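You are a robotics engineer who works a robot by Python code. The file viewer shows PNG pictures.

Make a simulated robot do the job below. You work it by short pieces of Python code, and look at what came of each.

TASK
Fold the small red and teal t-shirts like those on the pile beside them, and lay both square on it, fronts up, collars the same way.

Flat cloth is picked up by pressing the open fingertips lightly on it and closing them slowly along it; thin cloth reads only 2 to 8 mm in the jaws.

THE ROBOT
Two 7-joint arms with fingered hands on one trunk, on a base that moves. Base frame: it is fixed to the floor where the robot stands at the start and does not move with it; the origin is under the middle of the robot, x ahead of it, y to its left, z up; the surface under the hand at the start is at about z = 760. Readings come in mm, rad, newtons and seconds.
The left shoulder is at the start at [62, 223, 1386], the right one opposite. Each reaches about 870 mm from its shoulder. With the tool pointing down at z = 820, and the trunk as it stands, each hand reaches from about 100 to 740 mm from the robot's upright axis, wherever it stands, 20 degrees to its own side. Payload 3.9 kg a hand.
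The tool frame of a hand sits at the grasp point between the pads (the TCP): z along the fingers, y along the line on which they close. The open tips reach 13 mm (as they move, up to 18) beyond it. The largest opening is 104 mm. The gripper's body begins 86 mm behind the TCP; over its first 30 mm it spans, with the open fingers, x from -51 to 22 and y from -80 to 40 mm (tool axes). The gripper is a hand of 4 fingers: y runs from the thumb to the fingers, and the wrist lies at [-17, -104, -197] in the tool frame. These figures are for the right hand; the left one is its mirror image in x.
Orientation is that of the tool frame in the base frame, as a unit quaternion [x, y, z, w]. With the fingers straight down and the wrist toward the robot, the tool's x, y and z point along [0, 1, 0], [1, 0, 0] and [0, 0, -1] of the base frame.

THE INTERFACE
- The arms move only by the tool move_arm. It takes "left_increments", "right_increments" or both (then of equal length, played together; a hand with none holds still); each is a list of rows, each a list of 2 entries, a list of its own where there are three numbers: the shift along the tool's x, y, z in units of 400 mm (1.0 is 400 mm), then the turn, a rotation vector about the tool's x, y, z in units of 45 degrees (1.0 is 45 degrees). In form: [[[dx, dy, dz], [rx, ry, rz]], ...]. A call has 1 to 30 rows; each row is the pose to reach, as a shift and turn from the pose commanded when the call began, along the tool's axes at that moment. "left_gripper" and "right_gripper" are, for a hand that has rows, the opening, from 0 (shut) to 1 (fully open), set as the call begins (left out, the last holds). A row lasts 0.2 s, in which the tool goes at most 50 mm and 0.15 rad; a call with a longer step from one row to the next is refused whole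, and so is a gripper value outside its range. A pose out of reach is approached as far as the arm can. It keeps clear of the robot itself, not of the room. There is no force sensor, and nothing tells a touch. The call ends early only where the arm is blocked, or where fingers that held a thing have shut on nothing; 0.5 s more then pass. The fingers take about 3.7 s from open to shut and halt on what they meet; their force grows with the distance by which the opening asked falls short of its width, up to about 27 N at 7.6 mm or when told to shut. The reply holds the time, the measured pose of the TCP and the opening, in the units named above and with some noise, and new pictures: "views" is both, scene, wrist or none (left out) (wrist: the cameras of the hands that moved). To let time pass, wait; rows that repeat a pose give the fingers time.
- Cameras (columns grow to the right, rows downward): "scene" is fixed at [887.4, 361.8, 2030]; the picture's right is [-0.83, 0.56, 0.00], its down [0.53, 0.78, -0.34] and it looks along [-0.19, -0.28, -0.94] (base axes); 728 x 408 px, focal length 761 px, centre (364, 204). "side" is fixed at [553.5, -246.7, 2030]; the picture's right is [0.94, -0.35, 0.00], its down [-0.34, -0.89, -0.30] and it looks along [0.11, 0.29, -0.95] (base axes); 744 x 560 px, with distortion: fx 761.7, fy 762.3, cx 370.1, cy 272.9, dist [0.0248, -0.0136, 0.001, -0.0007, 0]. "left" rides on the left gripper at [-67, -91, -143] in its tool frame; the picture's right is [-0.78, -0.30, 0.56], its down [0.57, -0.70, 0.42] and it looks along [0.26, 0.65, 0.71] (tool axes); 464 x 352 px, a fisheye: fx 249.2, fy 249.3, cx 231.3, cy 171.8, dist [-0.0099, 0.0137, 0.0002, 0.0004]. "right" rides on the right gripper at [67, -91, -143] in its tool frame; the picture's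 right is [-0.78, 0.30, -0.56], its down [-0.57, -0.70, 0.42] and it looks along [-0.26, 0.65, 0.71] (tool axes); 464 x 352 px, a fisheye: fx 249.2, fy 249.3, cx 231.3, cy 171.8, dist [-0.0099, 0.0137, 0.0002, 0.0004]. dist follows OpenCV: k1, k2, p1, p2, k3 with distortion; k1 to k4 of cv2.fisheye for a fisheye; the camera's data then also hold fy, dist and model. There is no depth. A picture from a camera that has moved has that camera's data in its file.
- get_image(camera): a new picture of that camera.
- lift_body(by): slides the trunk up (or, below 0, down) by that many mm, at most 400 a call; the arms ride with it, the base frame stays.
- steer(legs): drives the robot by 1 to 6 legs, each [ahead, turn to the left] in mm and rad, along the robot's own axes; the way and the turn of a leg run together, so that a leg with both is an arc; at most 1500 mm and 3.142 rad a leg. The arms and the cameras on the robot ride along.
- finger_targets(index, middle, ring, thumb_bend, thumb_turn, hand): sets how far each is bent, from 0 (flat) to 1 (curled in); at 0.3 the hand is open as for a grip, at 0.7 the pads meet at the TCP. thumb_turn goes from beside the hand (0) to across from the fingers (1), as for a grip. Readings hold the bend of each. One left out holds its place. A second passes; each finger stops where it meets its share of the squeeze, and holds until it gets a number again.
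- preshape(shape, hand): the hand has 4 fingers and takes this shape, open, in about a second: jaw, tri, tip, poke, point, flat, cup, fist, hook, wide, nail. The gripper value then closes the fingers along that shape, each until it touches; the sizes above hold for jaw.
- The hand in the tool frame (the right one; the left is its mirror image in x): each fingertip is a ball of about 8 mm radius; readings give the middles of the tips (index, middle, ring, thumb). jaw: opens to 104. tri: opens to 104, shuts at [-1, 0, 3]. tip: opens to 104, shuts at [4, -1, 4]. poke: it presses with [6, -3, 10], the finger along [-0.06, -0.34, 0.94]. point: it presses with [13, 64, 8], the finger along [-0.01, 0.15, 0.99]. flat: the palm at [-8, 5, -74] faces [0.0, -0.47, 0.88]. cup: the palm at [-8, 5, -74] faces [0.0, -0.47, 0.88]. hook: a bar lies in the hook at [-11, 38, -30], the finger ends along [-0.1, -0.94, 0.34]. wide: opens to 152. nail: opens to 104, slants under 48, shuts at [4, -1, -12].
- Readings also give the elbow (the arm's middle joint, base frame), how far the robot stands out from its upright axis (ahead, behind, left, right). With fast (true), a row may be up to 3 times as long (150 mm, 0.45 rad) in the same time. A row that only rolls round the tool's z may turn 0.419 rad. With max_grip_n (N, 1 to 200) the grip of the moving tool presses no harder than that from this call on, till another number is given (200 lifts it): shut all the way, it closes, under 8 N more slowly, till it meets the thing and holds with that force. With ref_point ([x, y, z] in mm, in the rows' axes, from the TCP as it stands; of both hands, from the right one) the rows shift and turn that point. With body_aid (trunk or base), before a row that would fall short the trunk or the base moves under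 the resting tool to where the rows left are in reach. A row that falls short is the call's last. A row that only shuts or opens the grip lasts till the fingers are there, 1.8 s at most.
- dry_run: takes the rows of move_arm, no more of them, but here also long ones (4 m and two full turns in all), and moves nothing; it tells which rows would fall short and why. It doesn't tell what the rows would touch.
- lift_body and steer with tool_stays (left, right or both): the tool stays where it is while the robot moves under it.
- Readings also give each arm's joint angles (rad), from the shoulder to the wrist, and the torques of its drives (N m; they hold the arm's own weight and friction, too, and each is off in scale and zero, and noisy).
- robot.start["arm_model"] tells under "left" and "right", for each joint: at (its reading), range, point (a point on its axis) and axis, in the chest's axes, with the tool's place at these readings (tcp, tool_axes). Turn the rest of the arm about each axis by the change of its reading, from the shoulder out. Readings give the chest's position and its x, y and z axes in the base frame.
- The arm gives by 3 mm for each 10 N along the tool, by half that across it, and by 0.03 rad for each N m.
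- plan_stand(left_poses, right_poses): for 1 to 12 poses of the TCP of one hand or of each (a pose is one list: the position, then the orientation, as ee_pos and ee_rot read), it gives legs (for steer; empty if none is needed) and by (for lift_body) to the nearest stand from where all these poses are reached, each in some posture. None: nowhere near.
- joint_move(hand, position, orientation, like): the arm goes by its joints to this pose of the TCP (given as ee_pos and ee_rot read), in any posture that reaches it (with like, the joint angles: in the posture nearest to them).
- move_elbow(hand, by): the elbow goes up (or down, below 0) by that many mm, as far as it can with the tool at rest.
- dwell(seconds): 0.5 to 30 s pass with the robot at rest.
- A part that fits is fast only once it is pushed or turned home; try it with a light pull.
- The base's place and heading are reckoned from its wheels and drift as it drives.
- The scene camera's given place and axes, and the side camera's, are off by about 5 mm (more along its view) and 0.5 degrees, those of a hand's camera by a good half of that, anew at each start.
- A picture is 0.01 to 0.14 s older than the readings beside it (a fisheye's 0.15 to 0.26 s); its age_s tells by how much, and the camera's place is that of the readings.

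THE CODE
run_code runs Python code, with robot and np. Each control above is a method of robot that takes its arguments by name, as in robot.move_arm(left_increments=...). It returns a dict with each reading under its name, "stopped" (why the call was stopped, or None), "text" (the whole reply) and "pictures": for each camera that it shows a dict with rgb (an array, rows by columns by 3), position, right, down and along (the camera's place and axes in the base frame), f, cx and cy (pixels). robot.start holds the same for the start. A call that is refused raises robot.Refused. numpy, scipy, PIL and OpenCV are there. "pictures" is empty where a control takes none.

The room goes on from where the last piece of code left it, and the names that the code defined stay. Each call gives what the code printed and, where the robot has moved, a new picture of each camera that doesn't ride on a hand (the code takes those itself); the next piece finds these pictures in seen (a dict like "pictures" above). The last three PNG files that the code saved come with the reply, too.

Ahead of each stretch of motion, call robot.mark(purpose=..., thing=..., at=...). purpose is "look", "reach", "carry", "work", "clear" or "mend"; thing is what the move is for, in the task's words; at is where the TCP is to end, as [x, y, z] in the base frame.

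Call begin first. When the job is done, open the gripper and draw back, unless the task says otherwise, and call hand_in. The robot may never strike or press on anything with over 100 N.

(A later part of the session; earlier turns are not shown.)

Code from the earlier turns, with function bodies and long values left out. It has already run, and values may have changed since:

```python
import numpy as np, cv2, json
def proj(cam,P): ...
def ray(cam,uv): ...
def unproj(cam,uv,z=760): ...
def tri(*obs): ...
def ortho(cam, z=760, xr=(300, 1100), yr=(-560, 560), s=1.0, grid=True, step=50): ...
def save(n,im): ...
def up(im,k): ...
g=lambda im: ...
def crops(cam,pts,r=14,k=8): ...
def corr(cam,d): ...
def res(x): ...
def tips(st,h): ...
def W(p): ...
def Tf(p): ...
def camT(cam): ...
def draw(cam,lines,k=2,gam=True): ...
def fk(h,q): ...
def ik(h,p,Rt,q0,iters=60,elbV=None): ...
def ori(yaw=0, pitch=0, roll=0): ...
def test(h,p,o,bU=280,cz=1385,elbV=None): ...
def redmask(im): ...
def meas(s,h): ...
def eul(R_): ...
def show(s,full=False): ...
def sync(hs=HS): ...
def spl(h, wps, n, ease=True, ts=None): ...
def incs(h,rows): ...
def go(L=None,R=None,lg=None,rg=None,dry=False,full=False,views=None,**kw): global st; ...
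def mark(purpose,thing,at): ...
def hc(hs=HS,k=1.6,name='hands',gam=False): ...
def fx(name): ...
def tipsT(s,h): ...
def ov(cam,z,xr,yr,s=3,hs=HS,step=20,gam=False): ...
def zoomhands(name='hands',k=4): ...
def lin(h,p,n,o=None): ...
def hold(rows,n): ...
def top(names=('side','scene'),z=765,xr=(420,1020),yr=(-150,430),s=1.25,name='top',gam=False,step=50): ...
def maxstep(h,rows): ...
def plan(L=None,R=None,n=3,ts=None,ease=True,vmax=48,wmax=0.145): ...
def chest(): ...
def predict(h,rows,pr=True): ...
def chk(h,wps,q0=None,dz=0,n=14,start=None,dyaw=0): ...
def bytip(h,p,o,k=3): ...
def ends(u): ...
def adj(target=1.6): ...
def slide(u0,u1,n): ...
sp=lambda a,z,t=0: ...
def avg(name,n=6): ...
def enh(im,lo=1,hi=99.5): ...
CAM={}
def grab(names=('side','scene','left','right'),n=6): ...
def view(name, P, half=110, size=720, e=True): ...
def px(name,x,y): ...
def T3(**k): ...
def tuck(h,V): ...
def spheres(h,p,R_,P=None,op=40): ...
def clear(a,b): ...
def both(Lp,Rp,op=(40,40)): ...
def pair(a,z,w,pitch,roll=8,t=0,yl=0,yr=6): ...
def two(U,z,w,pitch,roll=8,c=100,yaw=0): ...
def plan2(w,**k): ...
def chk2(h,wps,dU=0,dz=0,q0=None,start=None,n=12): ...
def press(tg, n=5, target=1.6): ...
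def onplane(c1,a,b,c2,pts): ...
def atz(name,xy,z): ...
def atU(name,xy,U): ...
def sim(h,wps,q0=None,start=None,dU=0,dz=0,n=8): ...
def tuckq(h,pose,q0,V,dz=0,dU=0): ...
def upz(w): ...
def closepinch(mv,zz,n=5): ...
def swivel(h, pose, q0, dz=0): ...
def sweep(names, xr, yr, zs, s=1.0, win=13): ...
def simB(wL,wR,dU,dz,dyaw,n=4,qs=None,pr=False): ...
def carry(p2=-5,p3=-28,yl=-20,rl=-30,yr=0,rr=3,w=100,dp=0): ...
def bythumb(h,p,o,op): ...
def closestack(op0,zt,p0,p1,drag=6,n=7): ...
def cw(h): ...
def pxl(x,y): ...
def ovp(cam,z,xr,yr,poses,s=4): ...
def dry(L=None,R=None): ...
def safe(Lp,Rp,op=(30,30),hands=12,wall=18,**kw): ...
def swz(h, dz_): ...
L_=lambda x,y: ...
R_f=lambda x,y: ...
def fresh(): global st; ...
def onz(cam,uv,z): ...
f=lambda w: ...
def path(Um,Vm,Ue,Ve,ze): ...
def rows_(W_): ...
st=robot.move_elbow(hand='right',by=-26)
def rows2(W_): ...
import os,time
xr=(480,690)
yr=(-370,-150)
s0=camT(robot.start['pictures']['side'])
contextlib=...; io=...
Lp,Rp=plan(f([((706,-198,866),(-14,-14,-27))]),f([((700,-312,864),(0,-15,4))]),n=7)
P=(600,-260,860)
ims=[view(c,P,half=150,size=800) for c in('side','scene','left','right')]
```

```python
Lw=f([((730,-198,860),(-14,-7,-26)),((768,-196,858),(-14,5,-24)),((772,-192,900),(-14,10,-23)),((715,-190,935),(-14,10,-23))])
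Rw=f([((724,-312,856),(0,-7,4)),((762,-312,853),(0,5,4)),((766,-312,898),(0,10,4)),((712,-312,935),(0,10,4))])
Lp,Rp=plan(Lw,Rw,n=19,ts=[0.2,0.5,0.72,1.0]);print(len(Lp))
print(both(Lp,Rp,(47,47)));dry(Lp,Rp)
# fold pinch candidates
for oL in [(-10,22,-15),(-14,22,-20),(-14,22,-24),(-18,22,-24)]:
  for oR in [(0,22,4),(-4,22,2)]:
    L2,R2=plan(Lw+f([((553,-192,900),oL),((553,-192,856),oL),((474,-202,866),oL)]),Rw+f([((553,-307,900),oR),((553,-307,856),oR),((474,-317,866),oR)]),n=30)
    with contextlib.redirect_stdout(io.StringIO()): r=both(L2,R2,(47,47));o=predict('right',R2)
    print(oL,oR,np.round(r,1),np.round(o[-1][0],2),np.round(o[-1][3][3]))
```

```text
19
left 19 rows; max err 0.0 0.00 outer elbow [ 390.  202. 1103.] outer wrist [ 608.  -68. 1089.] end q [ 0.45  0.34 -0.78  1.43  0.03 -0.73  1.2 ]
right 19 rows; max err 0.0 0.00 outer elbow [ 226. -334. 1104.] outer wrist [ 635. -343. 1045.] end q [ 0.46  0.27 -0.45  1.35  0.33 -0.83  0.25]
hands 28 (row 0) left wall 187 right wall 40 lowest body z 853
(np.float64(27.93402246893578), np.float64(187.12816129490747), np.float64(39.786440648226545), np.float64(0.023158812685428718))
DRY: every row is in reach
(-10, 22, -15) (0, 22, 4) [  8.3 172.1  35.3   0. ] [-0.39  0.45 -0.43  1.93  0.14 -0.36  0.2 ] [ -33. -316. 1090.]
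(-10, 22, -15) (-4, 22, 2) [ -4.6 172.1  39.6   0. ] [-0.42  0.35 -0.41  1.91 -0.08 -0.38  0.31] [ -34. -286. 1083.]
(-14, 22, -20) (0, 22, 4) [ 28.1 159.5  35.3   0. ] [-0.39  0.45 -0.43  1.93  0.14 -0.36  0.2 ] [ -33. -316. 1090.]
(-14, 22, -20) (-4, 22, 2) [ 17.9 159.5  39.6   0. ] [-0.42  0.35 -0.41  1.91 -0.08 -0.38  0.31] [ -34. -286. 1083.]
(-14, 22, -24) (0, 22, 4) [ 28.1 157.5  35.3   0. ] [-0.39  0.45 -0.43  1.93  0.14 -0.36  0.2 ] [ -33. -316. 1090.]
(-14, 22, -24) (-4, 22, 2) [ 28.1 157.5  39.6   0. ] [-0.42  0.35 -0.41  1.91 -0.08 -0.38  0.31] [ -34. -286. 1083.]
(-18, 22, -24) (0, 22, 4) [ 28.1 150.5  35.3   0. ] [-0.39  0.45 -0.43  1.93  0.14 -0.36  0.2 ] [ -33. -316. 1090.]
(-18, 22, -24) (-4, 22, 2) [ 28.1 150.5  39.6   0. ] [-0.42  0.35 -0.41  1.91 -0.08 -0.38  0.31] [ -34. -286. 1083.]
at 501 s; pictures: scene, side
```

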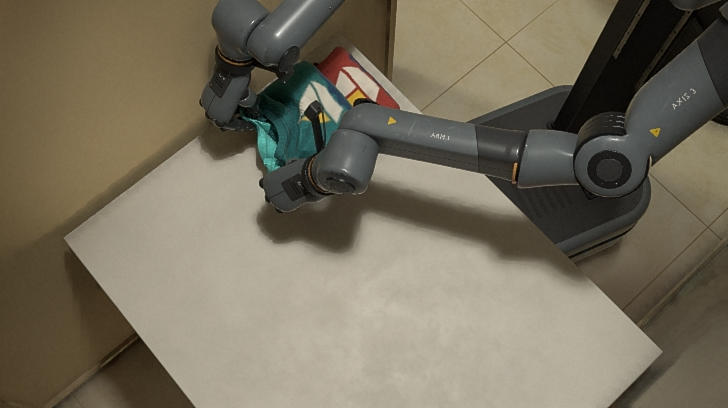

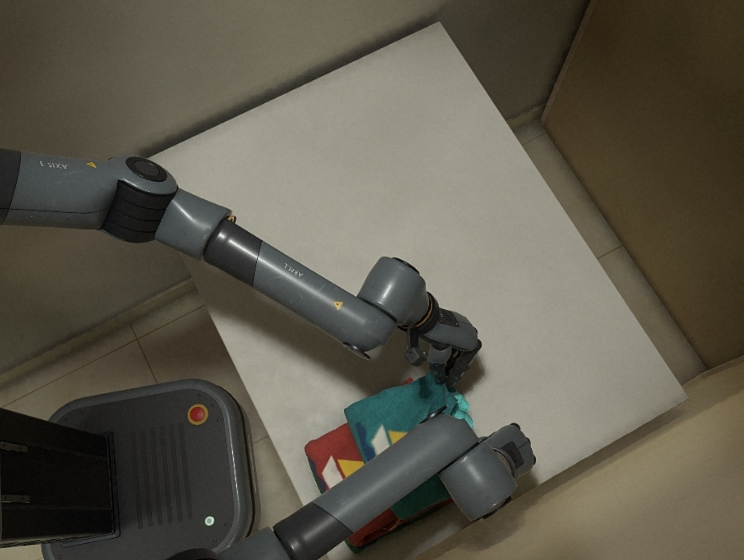

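```python
Lw=f([((711,-198,865),(-14,-13,-27)),((732,-198,862),(-14,-6,-26)),((756,-196,864),(-14,4,-24)),((758,-193,905),(-14,10,-23)),((690,-192,940),(-14,14,-22)),((560,-192,915),(-14,22,-20))])
Rw=f([((705,-312,863),(0,-14,4)),((726,-312,859),(0,-6,4)),((751,-312,860),(0,4,4)),((753,-311,903),(0,10,4)),((688,-309,940),(0,14,4)),((560,-307,915),(0,22,4))])
Lp,Rp=plan(Lw,Rw,n=24,ts=[0.08,0.26,0.43,0.6,0.76,1.0]);print(len(Lp))
mark('mend','teal t-shirt',(560,-250,915))
r=safe(Lp,Rp,op=(45,45),hands=8,wall=30,lg=0.42,rg=0.42)
grab()
P=(620,-260,850)
ims=[view(c,P,half=170,size=800) for c in('side','scene','left','right')]
save('a',np.hstack(ims[:2]));save('b',np.hstack(ims[2:]))
save('c',np.hstack([enh(ortho(CAM[c],z=850,xr=(440,780),yr=(-400,-120),s=3)) for c in('side','scene')]))
```

```text
24
left 24 rows; max err 0.0 0.00 outer elbow [ 255.  229. 1058.] outer wrist [ 591.  -71. 1085.] end q [-0.    0.25 -0.88  1.66 -0.77 -0.71  1.49]
right 24 rows; max err 0.0 0.00 outer elbow [ 158. -335. 1078.] outer wrist [ 635. -343. 1049.] end q [-0.14  0.37 -0.43  1.88  0.13 -0.57  0.24]
hands 28 (row 0) left wall 160 right wall 40 lowest body z 854
DRY: every row is in reach
t 506.5 stopped None chest z 1343.0
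left [ 558.9 -191.9  915. ] [-14.2  21.8 -20. ] d [-1.1  0.1  0. ] open 42.2 elb [ 261.  233. 1058.] bend [0.53, 0.53, 0.53, 0.54, 1.0]
right [ 559.3 -308.3  914.2] [-0.3 22.1  3.8] d [-0.7 -1.3 -0.8] open 42.4 elb [  42. -328. 1071.] bend [0.53, 0.53, 0.53, 0.54, 1.0]
at 507 s; pictures: scene, side, a.png, b.png, c.png
```

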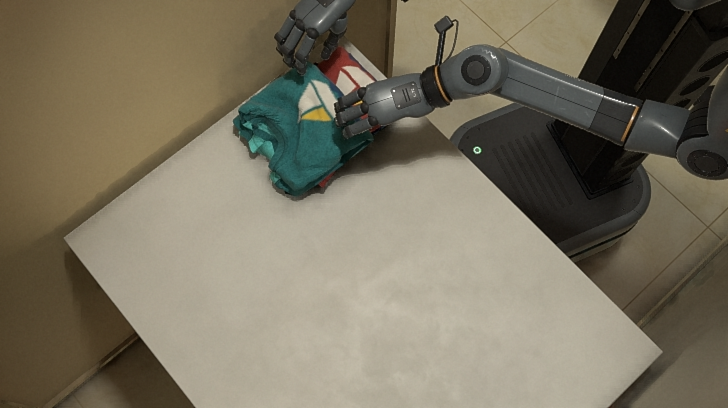

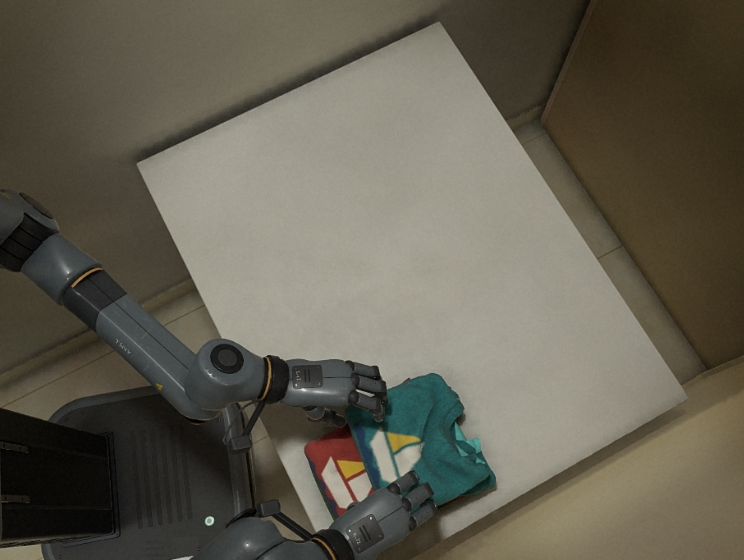

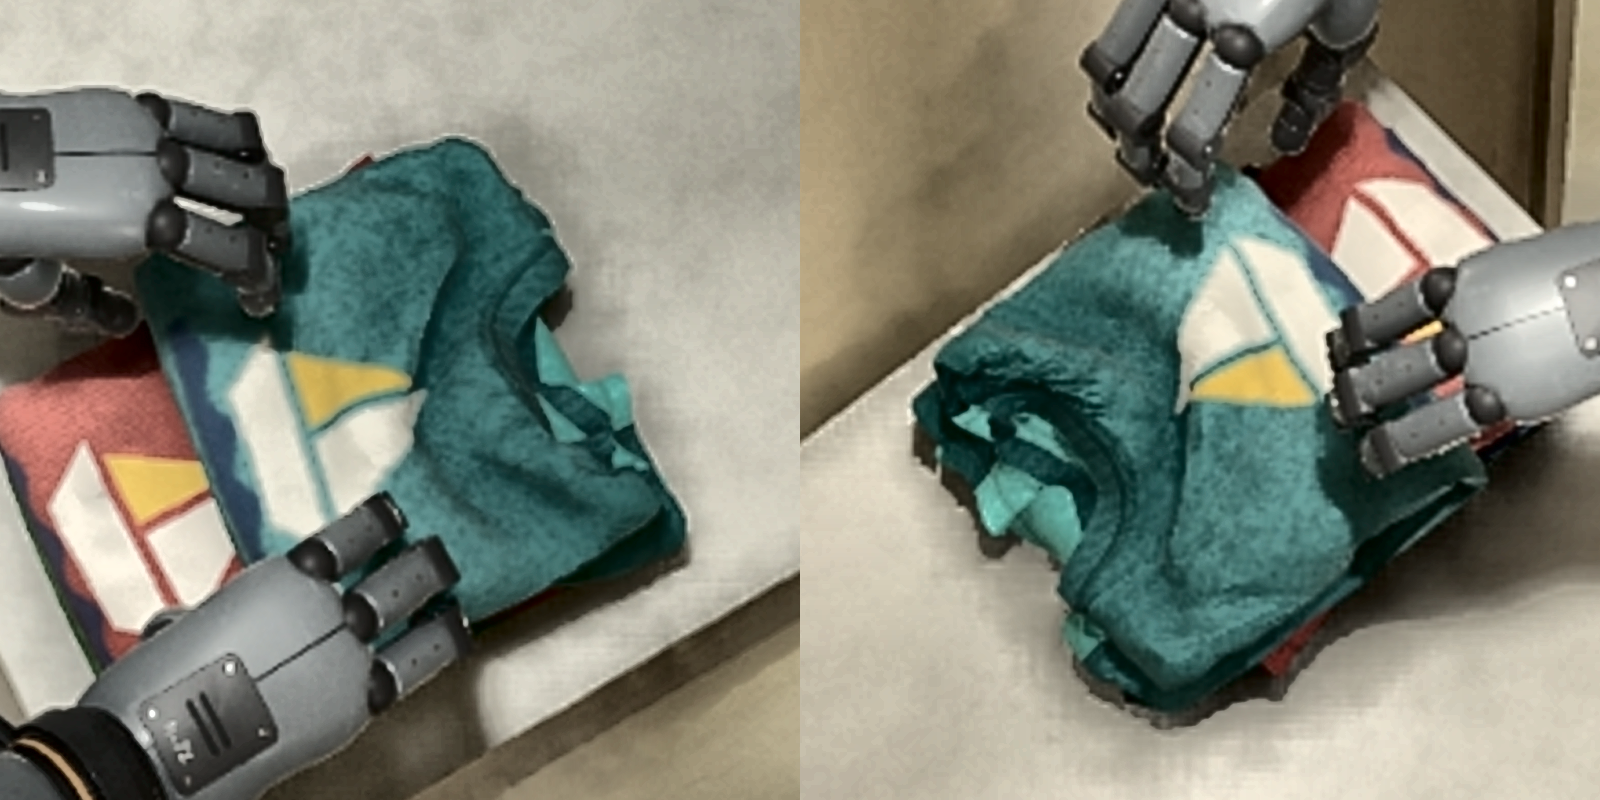

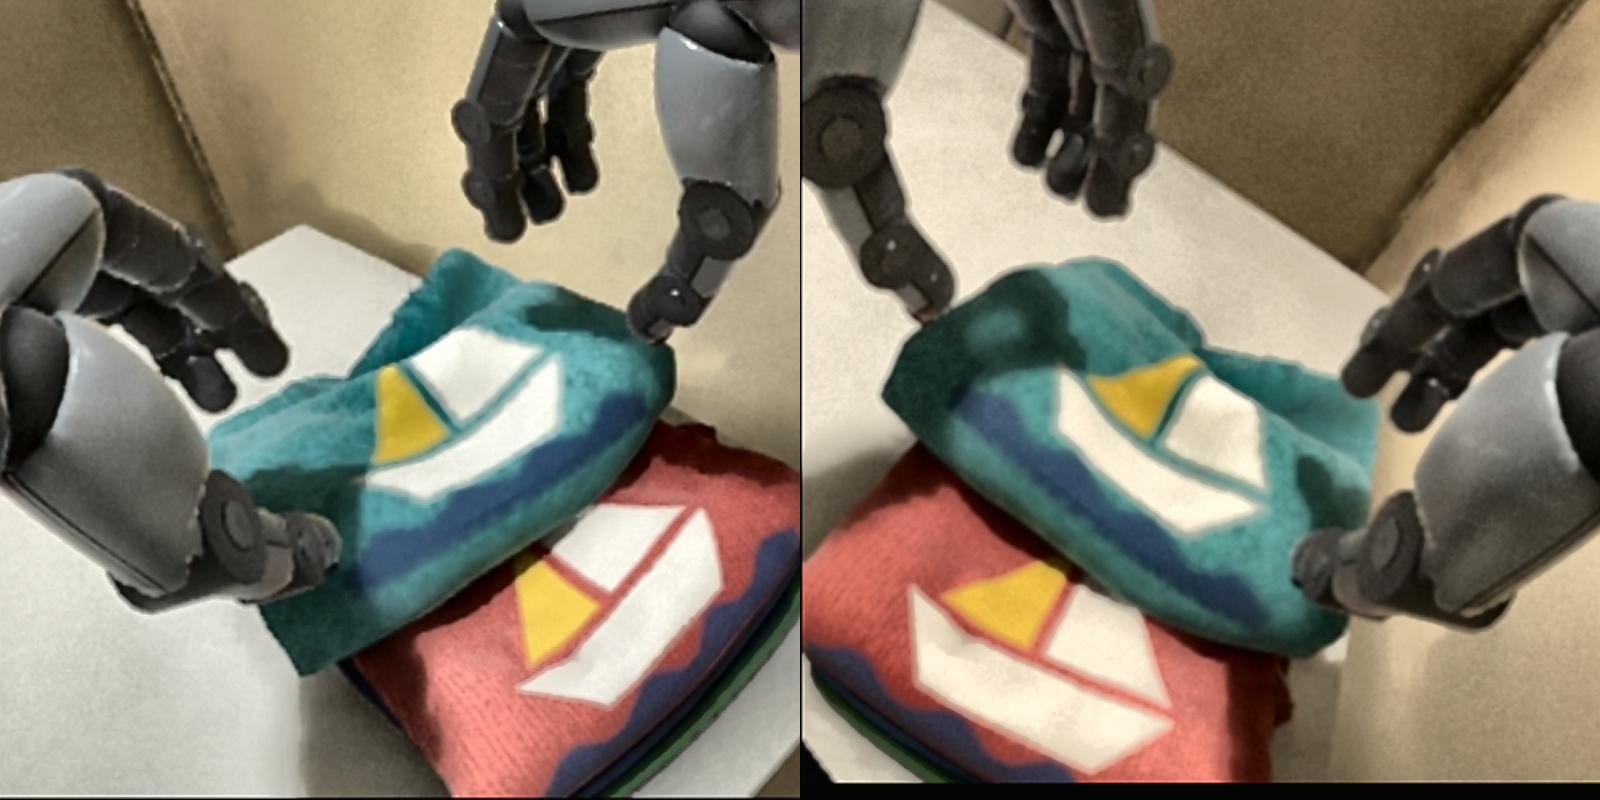

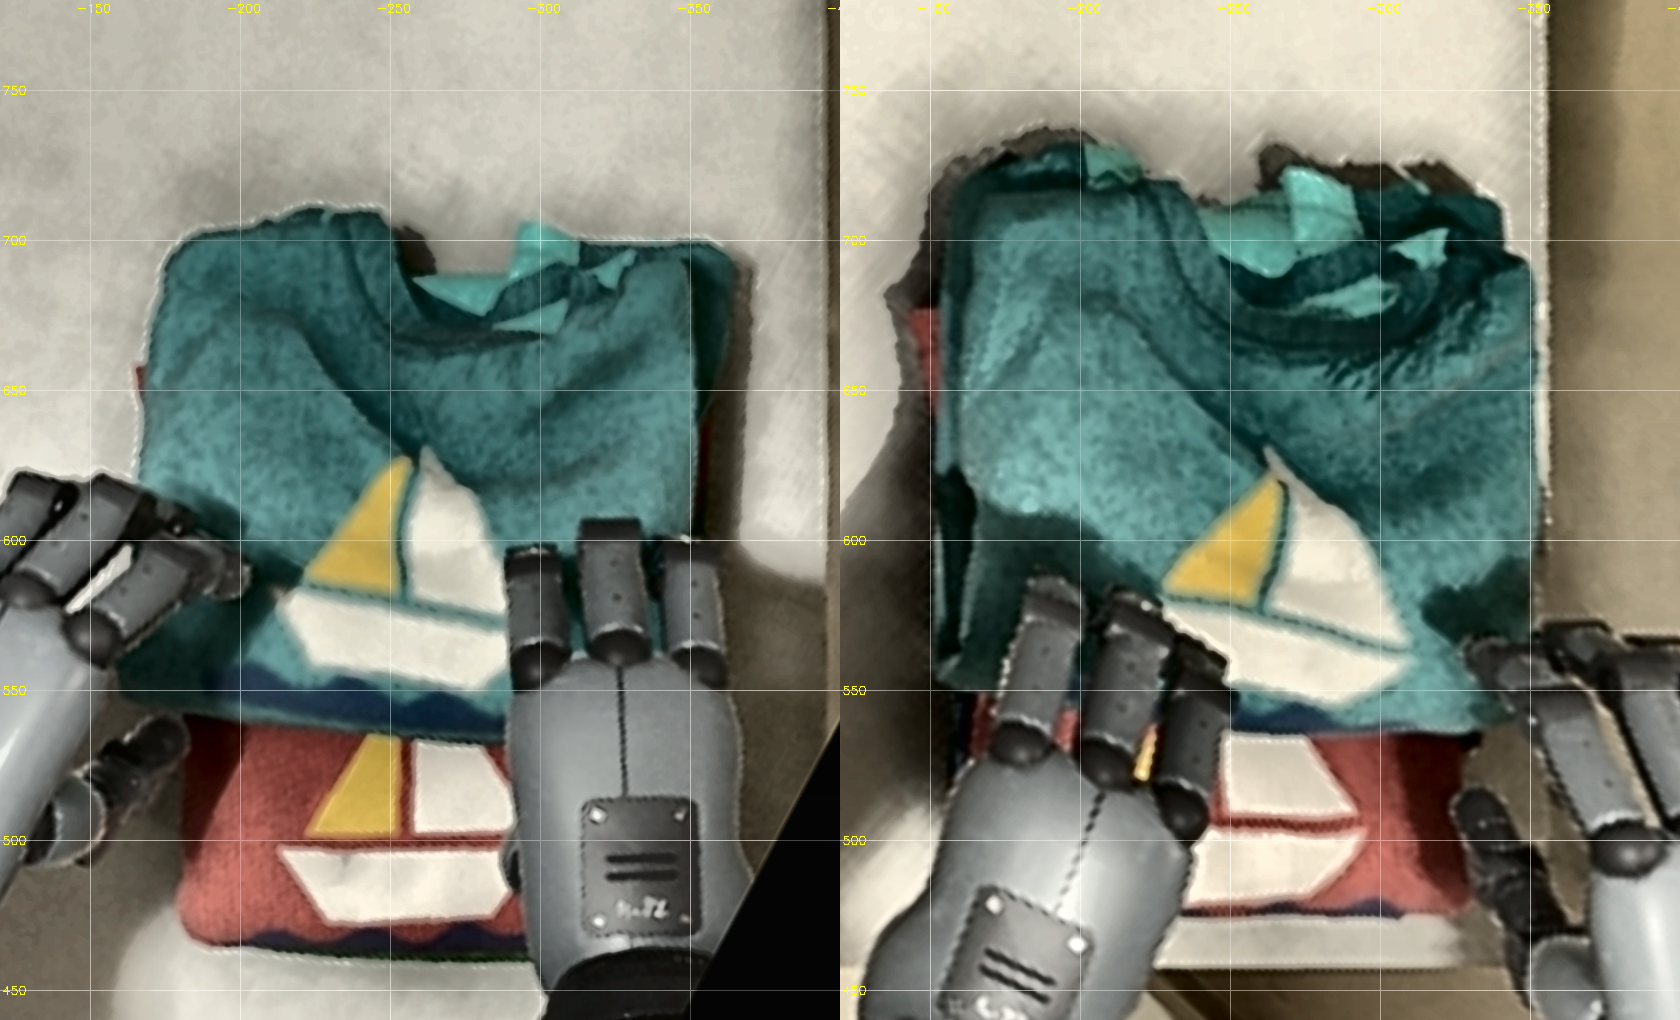

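```python
xr=(450,740);yr=(-380,-145)
for nm in (('left','right'),('left','right','side','scene')):
    Z2,b2=sweep(nm,xr,yr,np.arange(790,915,1.5),s=2,win=19)
    Vs=list(range(-165,-365,-10));print('    ',' '.join('%4d'%v for v in Vs))
    for U in list(range(720 if len(nm)>2 else 600,460,-10)):
        print(U,' ',' '.join('%4d'%Z2[int((xr[1]-U)*2),int((yr[1]-v)*2)] if b2[int((xr[1]-U)*2),int((yr[1]-v)*2)]>(0.3 if len(nm)==2 else 0.6) else '   .' for v in Vs))
print('red hull L',T3(side=(85,440),left=(518,690),right=(110,585)))
print('red yellow corner',T3(side=(105,455),left=(527,668),right=(143,600)))
print('red white sail R',T3(left=(685,507),right=(367,705)))
print('teal hull L',T3(side=(266,340),left=(360,480),right=(257,365)))
print('teal hull R',T3(left=(560,355),right=(462,508),scene=(440,238)))
print('teal corner L',T3(left=(300,675),right=(82,392),scene=(685,485)))
print('teal wave L',T3(left=(362,590),right=(150,410),side=(165,340)))
print('teal wave R',T3(left=(648,405),right=(462,622)))
print(np.round(tipsT(st,'left')),np.round(tipsT(st,'right')))
```

```text
-165 -175 -185 -195 -205 -215 -225 -235 -245 -255 -265 -275 -285 -295 -305 -315 -325 -335 -345 -355
600    839    .  874  875  877  850  806  805  797  794  889  827  827  842  863  854  791  833  874  811
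590      .    .  814  881  878  869  818  874  808  805  902  838  851  850  865  880  796  790  790  833
580      .  838    .  889  880  875  872  823  820  886  886  848  860  889  887  884  805  899  797  839
570      .  865  790  790  884  790  842  833  878  877  830  826  890  887  881  815  823  811  806    .
560    790    .  805  803  877  805  851  847  907  844  839  838  892  887  884  794  791  794  910    .
550    793    .  898  820  877  881  860  815  853  854  851  797  875  878  886  808  808  812  863    .
540    865  821  889  874  836  836  869  911  869  865  865  875  872  857  824  823  826  827  827  884
530    821  826    .  862  853  884  850  889  878  874  878  877  869  874  872  869  806  859  893  838
520    833  826    .  838  842  866  896  899  895  892  886  887  791  884  836  821  811  841  847  833
510    839  829  830  841  845  859  833  910  907  841  850  853  851  793  844  839  815  839  824  838
500    832  833  835  845    .  896  914  914  914  913  914  857  854  853  847  842  821  847  850  847
490    835  838  838  850    .  895  914  914  889    .  893  889  790  865  853  847  850  868    .    .
480    839  841  842  857  893  895  790  842  790  805  790  814  842  842  859  875    .    .    .  893
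470      .  845  848  851  794  790  812  809  809  790  823  820  841  845  898    .    .    .    .    .
     -165 -175 -185 -195 -205 -215 -225 -235 -245 -255 -265 -275 -285 -295 -305 -315 -325 -335 -345 -355
720    814  814  790  820  820  790  818  815  815  808  796  803  802  811  808  806  823  824  823  791
710    790  791  791  826  824  824  821  820  821  820  803  809  812  820  797  830  832  830  830  790
700    794  827  803  835  820  832  832  832  904  790  805  818  838  829  820  860  803  808  791  851
690    799  830  836  838  806  838  812  835  832  794  790  808  832  826  842  862  809  809  868  841
680    808  833  836  841  844  844  791  829  836  833  832  832  841  821  820  818  817  808  838  878
670    830  872  848  844  842  841  848  793  848  841  895  824  839  839  838  812  817  829  832  848
660    838  811  848  859  851  913  844  859  854  851  833  896  836  836  836  835  838  838  835  847
650    790  817  796  857  856  854  853  854  862  856  860  907  869  872  869  866  857  868  859  857
640    793  790  790  863  904  872  872  869  859  863  860  871  878  863  850  857  874  871  838  824
630    851  799  829  839  871  805  793  874  860  851  791  809  887  881  877  859  874  871  844  847
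620    856  805  863  865  877  875  875  814  866  910  808  868  809  809  869  875  866  871  790  797
610    868  859  866  866  866  853  793  863  869  835  874  871  872  874  874  872  866  800  793  808
600    842  892  805  862  863  862  899  862  877  875  839  880  881  842  791  835  836  869  857  884
590    860  839  830  881  814  863  820  817  857  877  875  850  881  845  878  878  845  899  866  833
580    790  838  890  890  908  845  863  859  856  856  859  862  868  875  871  850  830  890  863  838
570    875  862  790  868  871  848  914  914  851  856  857  860  866  883  880  814  823  814  808  790
560    790  869  805  827  865  850  850  800  800  857  868  883  866  869  883  869  868  812  857  857
550    790  826  790  832  874  881  860  857  856  854  853  857  863  790  790  823  802  790  865  871
540    802  821  823  872  875  892  799  893  892  854  853  851  851  857  823  820  857  790  793  790
530    796  827  802  829  914  818  818  799  823  793  829  830  908  877  839  814  803  850  799  794
520    800  826  820  833  844  839  823  836  793  799  838  836  835  835  832  824  811  841  866  790
510    809  827  830  835  857  860  830  910  914  835  902  866  836  835  844  838  815  790  845  815
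500    809  830  832  847  854  811  911  910  907  907  830  832  835  860  848  841  820  808  856  833
490    835  836  835  844  790  895  814  893  892  814  893  892  790  835  851  847  832  869  872  853
480      .  839  838  895  893  892  803  842  895  833  833  830  835  835  874  851  839  827    .  854
470      .  847  848  826  839  794  809  811  829  826  824  823  820  820  896  914  844  914    .    .
red hull L (array([ 494.234, -211.69 ,  833.93 ]), array([3.5, 3.2, 4.4]))
red yellow corner (array([ 499.54 , -220.614,  827.636]), array([2.7, 3. , 4.4]))
red white sail R (array([ 494.829, -291.117,  848.464]), array([1.5, 1.5]))
teal hull L (array([ 579.051, -213.373,  864.297]), array([2.9, 4.9, 5.7]))
teal hull R (array([ 563.243, -297.435,  872.727]), array([3.9, 3.7, 1.5]))
teal corner L (array([ 547.478, -159.527,  829.069]), array([5. , 4.8, 2. ]))
teal wave L (array([ 543.172, -192.564,  855.807]), array([3.5, 5.3, 2.5]))
teal wave R (array([ 525.137, -306.474,  865.792]), array([0.4, 0.4]))
[[ 584. -208.  925.]
 [ 590. -190.  919.]
 [ 597. -170.  916.]
 [ 532. -186.  901.]] [[ 589. -300.  922.]
 [ 590. -319.  921.]
 [ 587. -340.  924.]
 [ 532. -308.  900.]]
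at 507 s; pictures: none, as the robot has not moved
```

```python
oL=(-14,22,-22);oR=(-2,22,2)
pL=np.array([552,-200,859.]);pR=np.array([545,-310,863.])
Lw=f([((552,-197,885),oL),(tuple(pL),oL)]);Rw=f([((547,-309,887),oR),(tuple(pR),oR)])
L2,R2=plan(Lw+f([((476,-210,868),oL)]),Rw+f([((474,-319,868),oR)]),n=15);print(np.round(both(L2,R2,(10,10)),1));dry(L2,R2)
Lp,Rp=plan(Lw,Rw,n=6)
mark('mend','teal t-shirt',(549,-255,861))
r=safe(Lp,Rp,op=(43,43),hands=8,wall=30)
print(np.round(tipsT(st,'left')),np.round(tipsT(st,'right')))
grab(('left','right'),3)
P=(550,-255,850)
save('b',np.hstack([view(c,P,half=130,size=800) for c in('left','right')]))
```

```text
left 15 rows; max err 0.0 0.00 outer elbow [ 259.  232. 1058.] outer wrist [ 417.  -70. 1020.] end q [-0.15  0.19 -0.96  1.55 -1.12 -0.64  1.76]
right 15 rows; max err 0.0 0.00 outer elbow [  41. -326. 1070.] outer wrist [ 303. -337. 1010.] end q [-0.4   0.4  -0.42  1.93 -0.01 -0.38  0.28]
hands 21 (row 10) left wall 157 right wall 46 lowest body z 862
[ 20.6 157.3  46.1   0. ]
DRY: every row is in reach
left 6 rows; max err 0.0 0.00 outer elbow [ 259.  232. 1058.] outer wrist [ 418.  -71. 1027.] end q [-0.01  0.21 -0.87  1.44 -0.99 -0.55  1.74]
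right 6 rows; max err 0.0 0.00 outer elbow [  40. -325. 1070.] outer wrist [ 388. -335. 1053.] end q [-0.2   0.3  -0.43  1.75 -0.02 -0.43  0.28]
hands 22 (row 5) left wall 157 right wall 47 lowest body z 856
DRY: every row is in reach
t 508.2 stopped None chest z 1343.1
left [ 551.4 -199.5  858.9] [-14.1  21.8 -21.9] d [-0.6  0.5 -0.1] open 42.2 elb [ 248.  217. 1055.] bend [0.53, 0.53, 0.53, 0.54, 1.0]
right [ 545.2 -311.5  863. ] [-2.  22.1  1.8] d [ 0.2 -1.5  0. ] open 42.4 elb [  33. -295. 1063.] bend [0.53, 0.53, 0.53, 0.54, 1.0]
[[ 576. -216.  869.]
 [ 582. -198.  862.]
 [ 590. -178.  859.]
 [ 524. -194.  845.]] [[ 575. -304.  871.]
 [ 575. -324.  870.]
 [ 572. -344.  874.]
 [ 518. -310.  849.]]
at 508 s; pictures: scene, side, b.png
```

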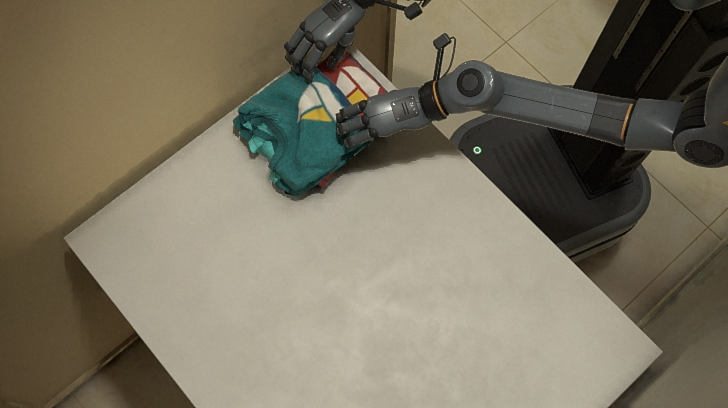

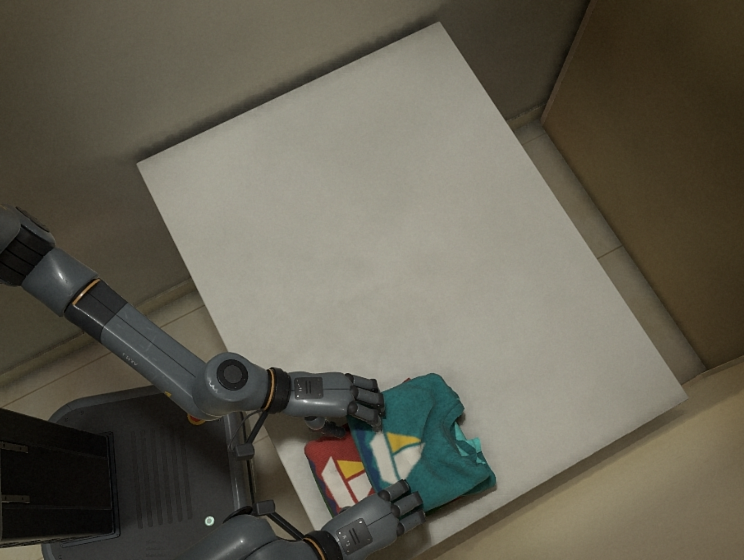

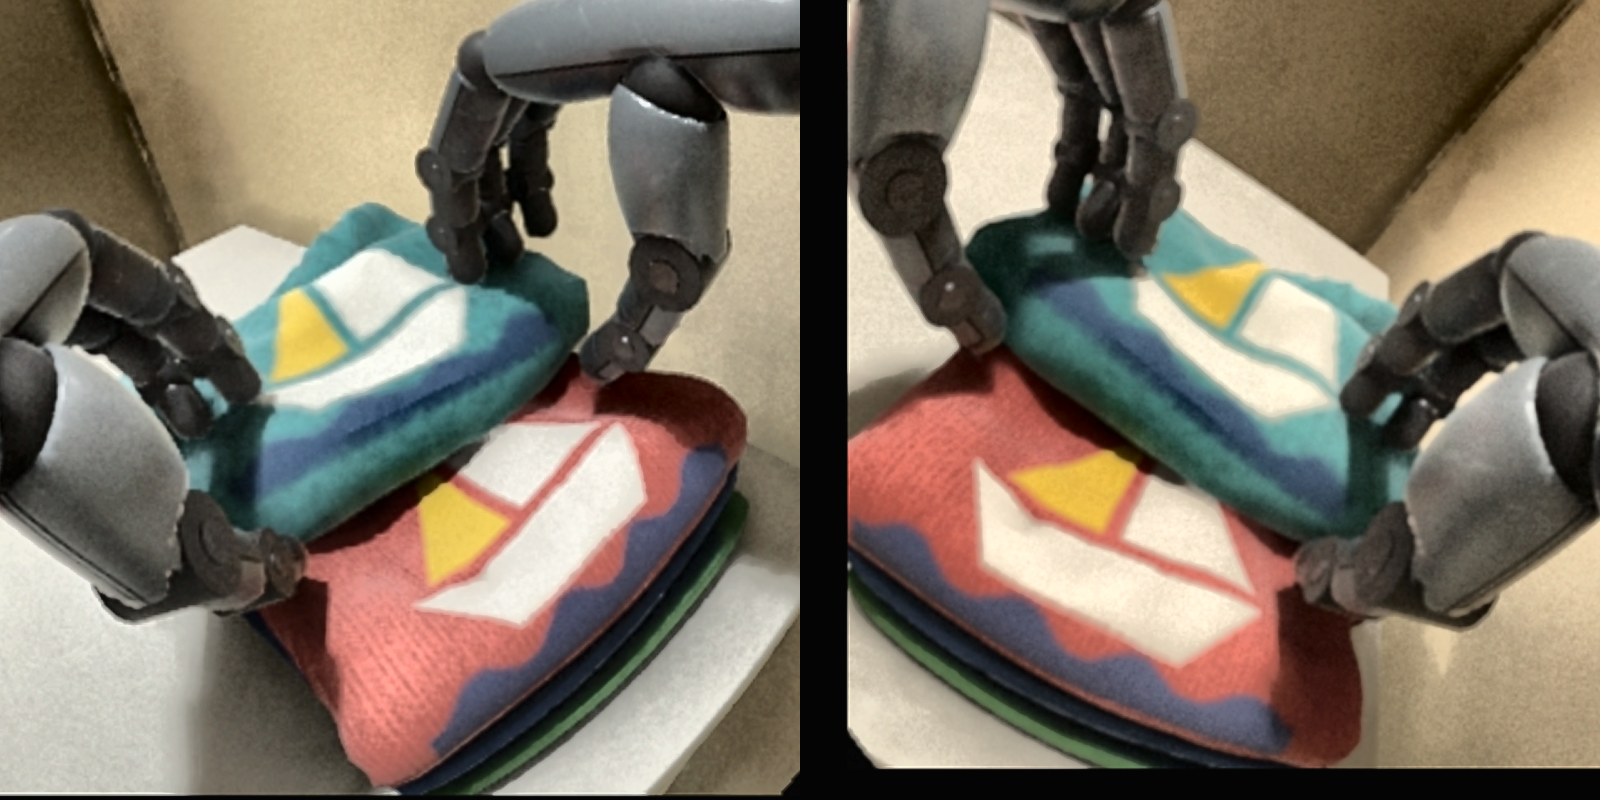

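```python
Lp=[(pL+np.array([4,-1,-6.])*min(i+1,7)/7,ori(*oL)) for i in range(9)]
Rp=[(pR+np.array([4,0,-6.])*min(i+1,7)/7,ori(*oR)) for i in range(9)]
mark('mend','teal t-shirt',(553,-255,855))
r=go(Lp,Rp,lg=0.0,rg=0.0,full=True)
grab(('left','right','scene','side'),3)
P=(550,-255,850)
save('b',np.hstack([view(c,P,half=130,size=800) for c in('left','right')]))
```

```text
t 510.4 stopped None chest z 1343.1
left [ 555.1 -200.6  853. ] [-14.1  21.8 -21.9] d [-0.9  0.4  0. ] open 0.0 elb [ 250.  214. 1055.] bend [0.71, 0.7, 0.72, 0.7, 1.0]
   tips [[-7.2, 1.1, 2.8], [11.9, 4.9, 5.1], [29.3, 1.2, 0.6], [0.7, -6.4, 4.4]] tq [6.81, -3.28, 1.67, 7.89, -0.82, 0.2, 0.01] q [-0.005, 0.192, -0.852, 1.414, -1.0, -0.531, 1.744]
right [ 548.6 -311.5  857.3] [-2.  22.1  1.8] d [-0.4 -1.5  0.3] open 0.0 elb [  37. -294. 1062.] bend [0.7, 0.71, 0.72, 0.7, 1.0]
   tips [[7.0, 2.4, 4.7], [-10.5, 3.5, 4.2], [-28.1, 1.3, 0.8], [-1.4, -6.0, 3.0]] tq [5.14, 0.84, 3.43, 8.72, -0.98, 1.16, -0.02] q [-0.185, 0.286, -0.431, 1.717, -0.026, -0.412, 0.279]
at 511 s; pictures: scene, side, b.png
```

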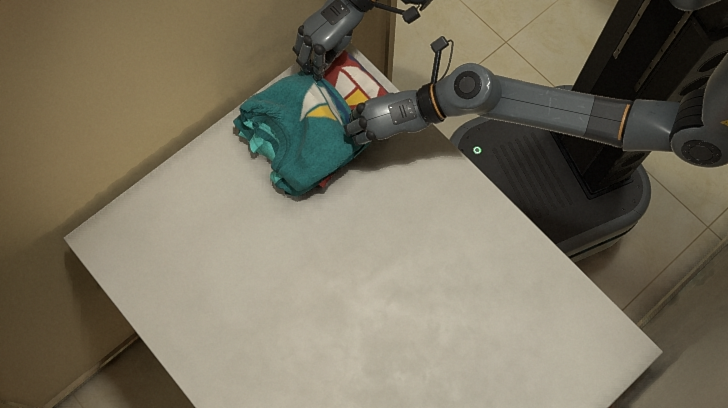

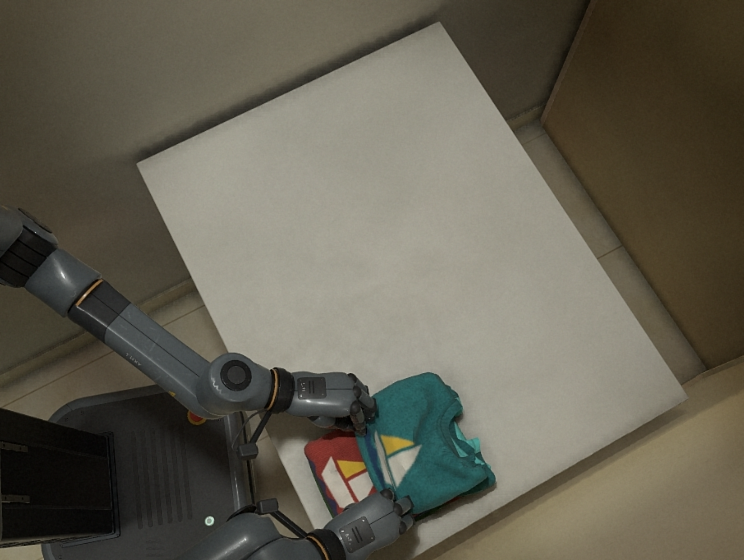

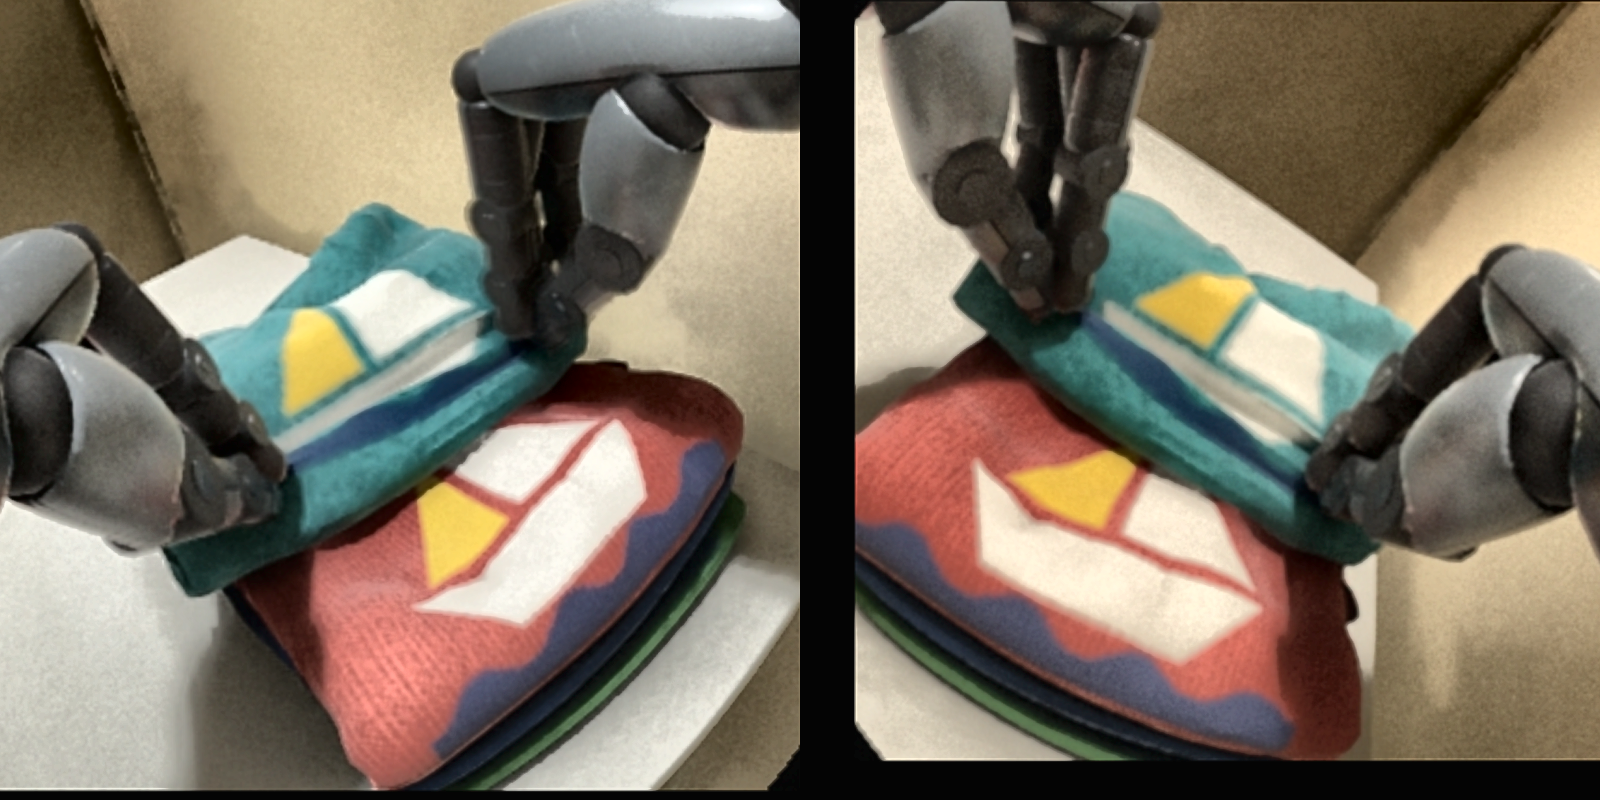

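```python
Lw=f([((545,-202,868),oL),((515,-206,874),oL),((482,-209,868),oL)]);Rw=f([((540,-311,871),oR),((512,-315,876),oR),((480,-319,870),oR)])
Lp,Rp=plan(Lw,Rw,n=10)
mark('mend','teal t-shirt',(481,-264,869))
r=safe(Lp,Rp,op=(5,5),hands=8,wall=30)
grab()
P=(570,-260,850)
ims=[view(c,P,half=170,size=800) for c in('side','scene','left','right')]
save('a',np.hstack(ims[:2]));save('b',np.hstack(ims[2:]))
save('c',np.hstack([enh(ortho(CAM[c],z=850,xr=(430,750),yr=(-400,-120),s=3)) for c in('side','scene')]))
```

```text
left 10 rows; max err 0.0 0.00 outer elbow [ 207.  224. 1055.] outer wrist [418. -75. 980.] end q [-0.14  0.19 -0.95  1.54 -1.11 -0.63  1.75]
right 10 rows; max err 0.0 0.00 outer elbow [ -13. -302. 1077.] outer wrist [ 309. -337. 1012.] end q [-0.39  0.39 -0.42  1.92 -0.01 -0.39  0.28]
hands 21 (row 0) left wall 165 right wall 46 lowest body z 860
DRY: every row is in reach
t 513.1 stopped None chest z 1343.6
left [ 481.5 -208.4  868. ] [-14.   21.8 -21.9] d [-0.5  0.6  0. ] open 0.0 elb [ 207.  224. 1056.] bend [0.71, 0.7, 0.72, 0.7, 1.0]
right [ 479.6 -320.5  869.3] [-2.  22.1  1.8] d [-0.4 -1.5 -0.7] open 0.0 elb [ -29. -300. 1084.] bend [0.7, 0.7, 0.72, 0.7, 1.0]
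at 515 s; pictures: scene, side, a.png, b.png, c.png
```

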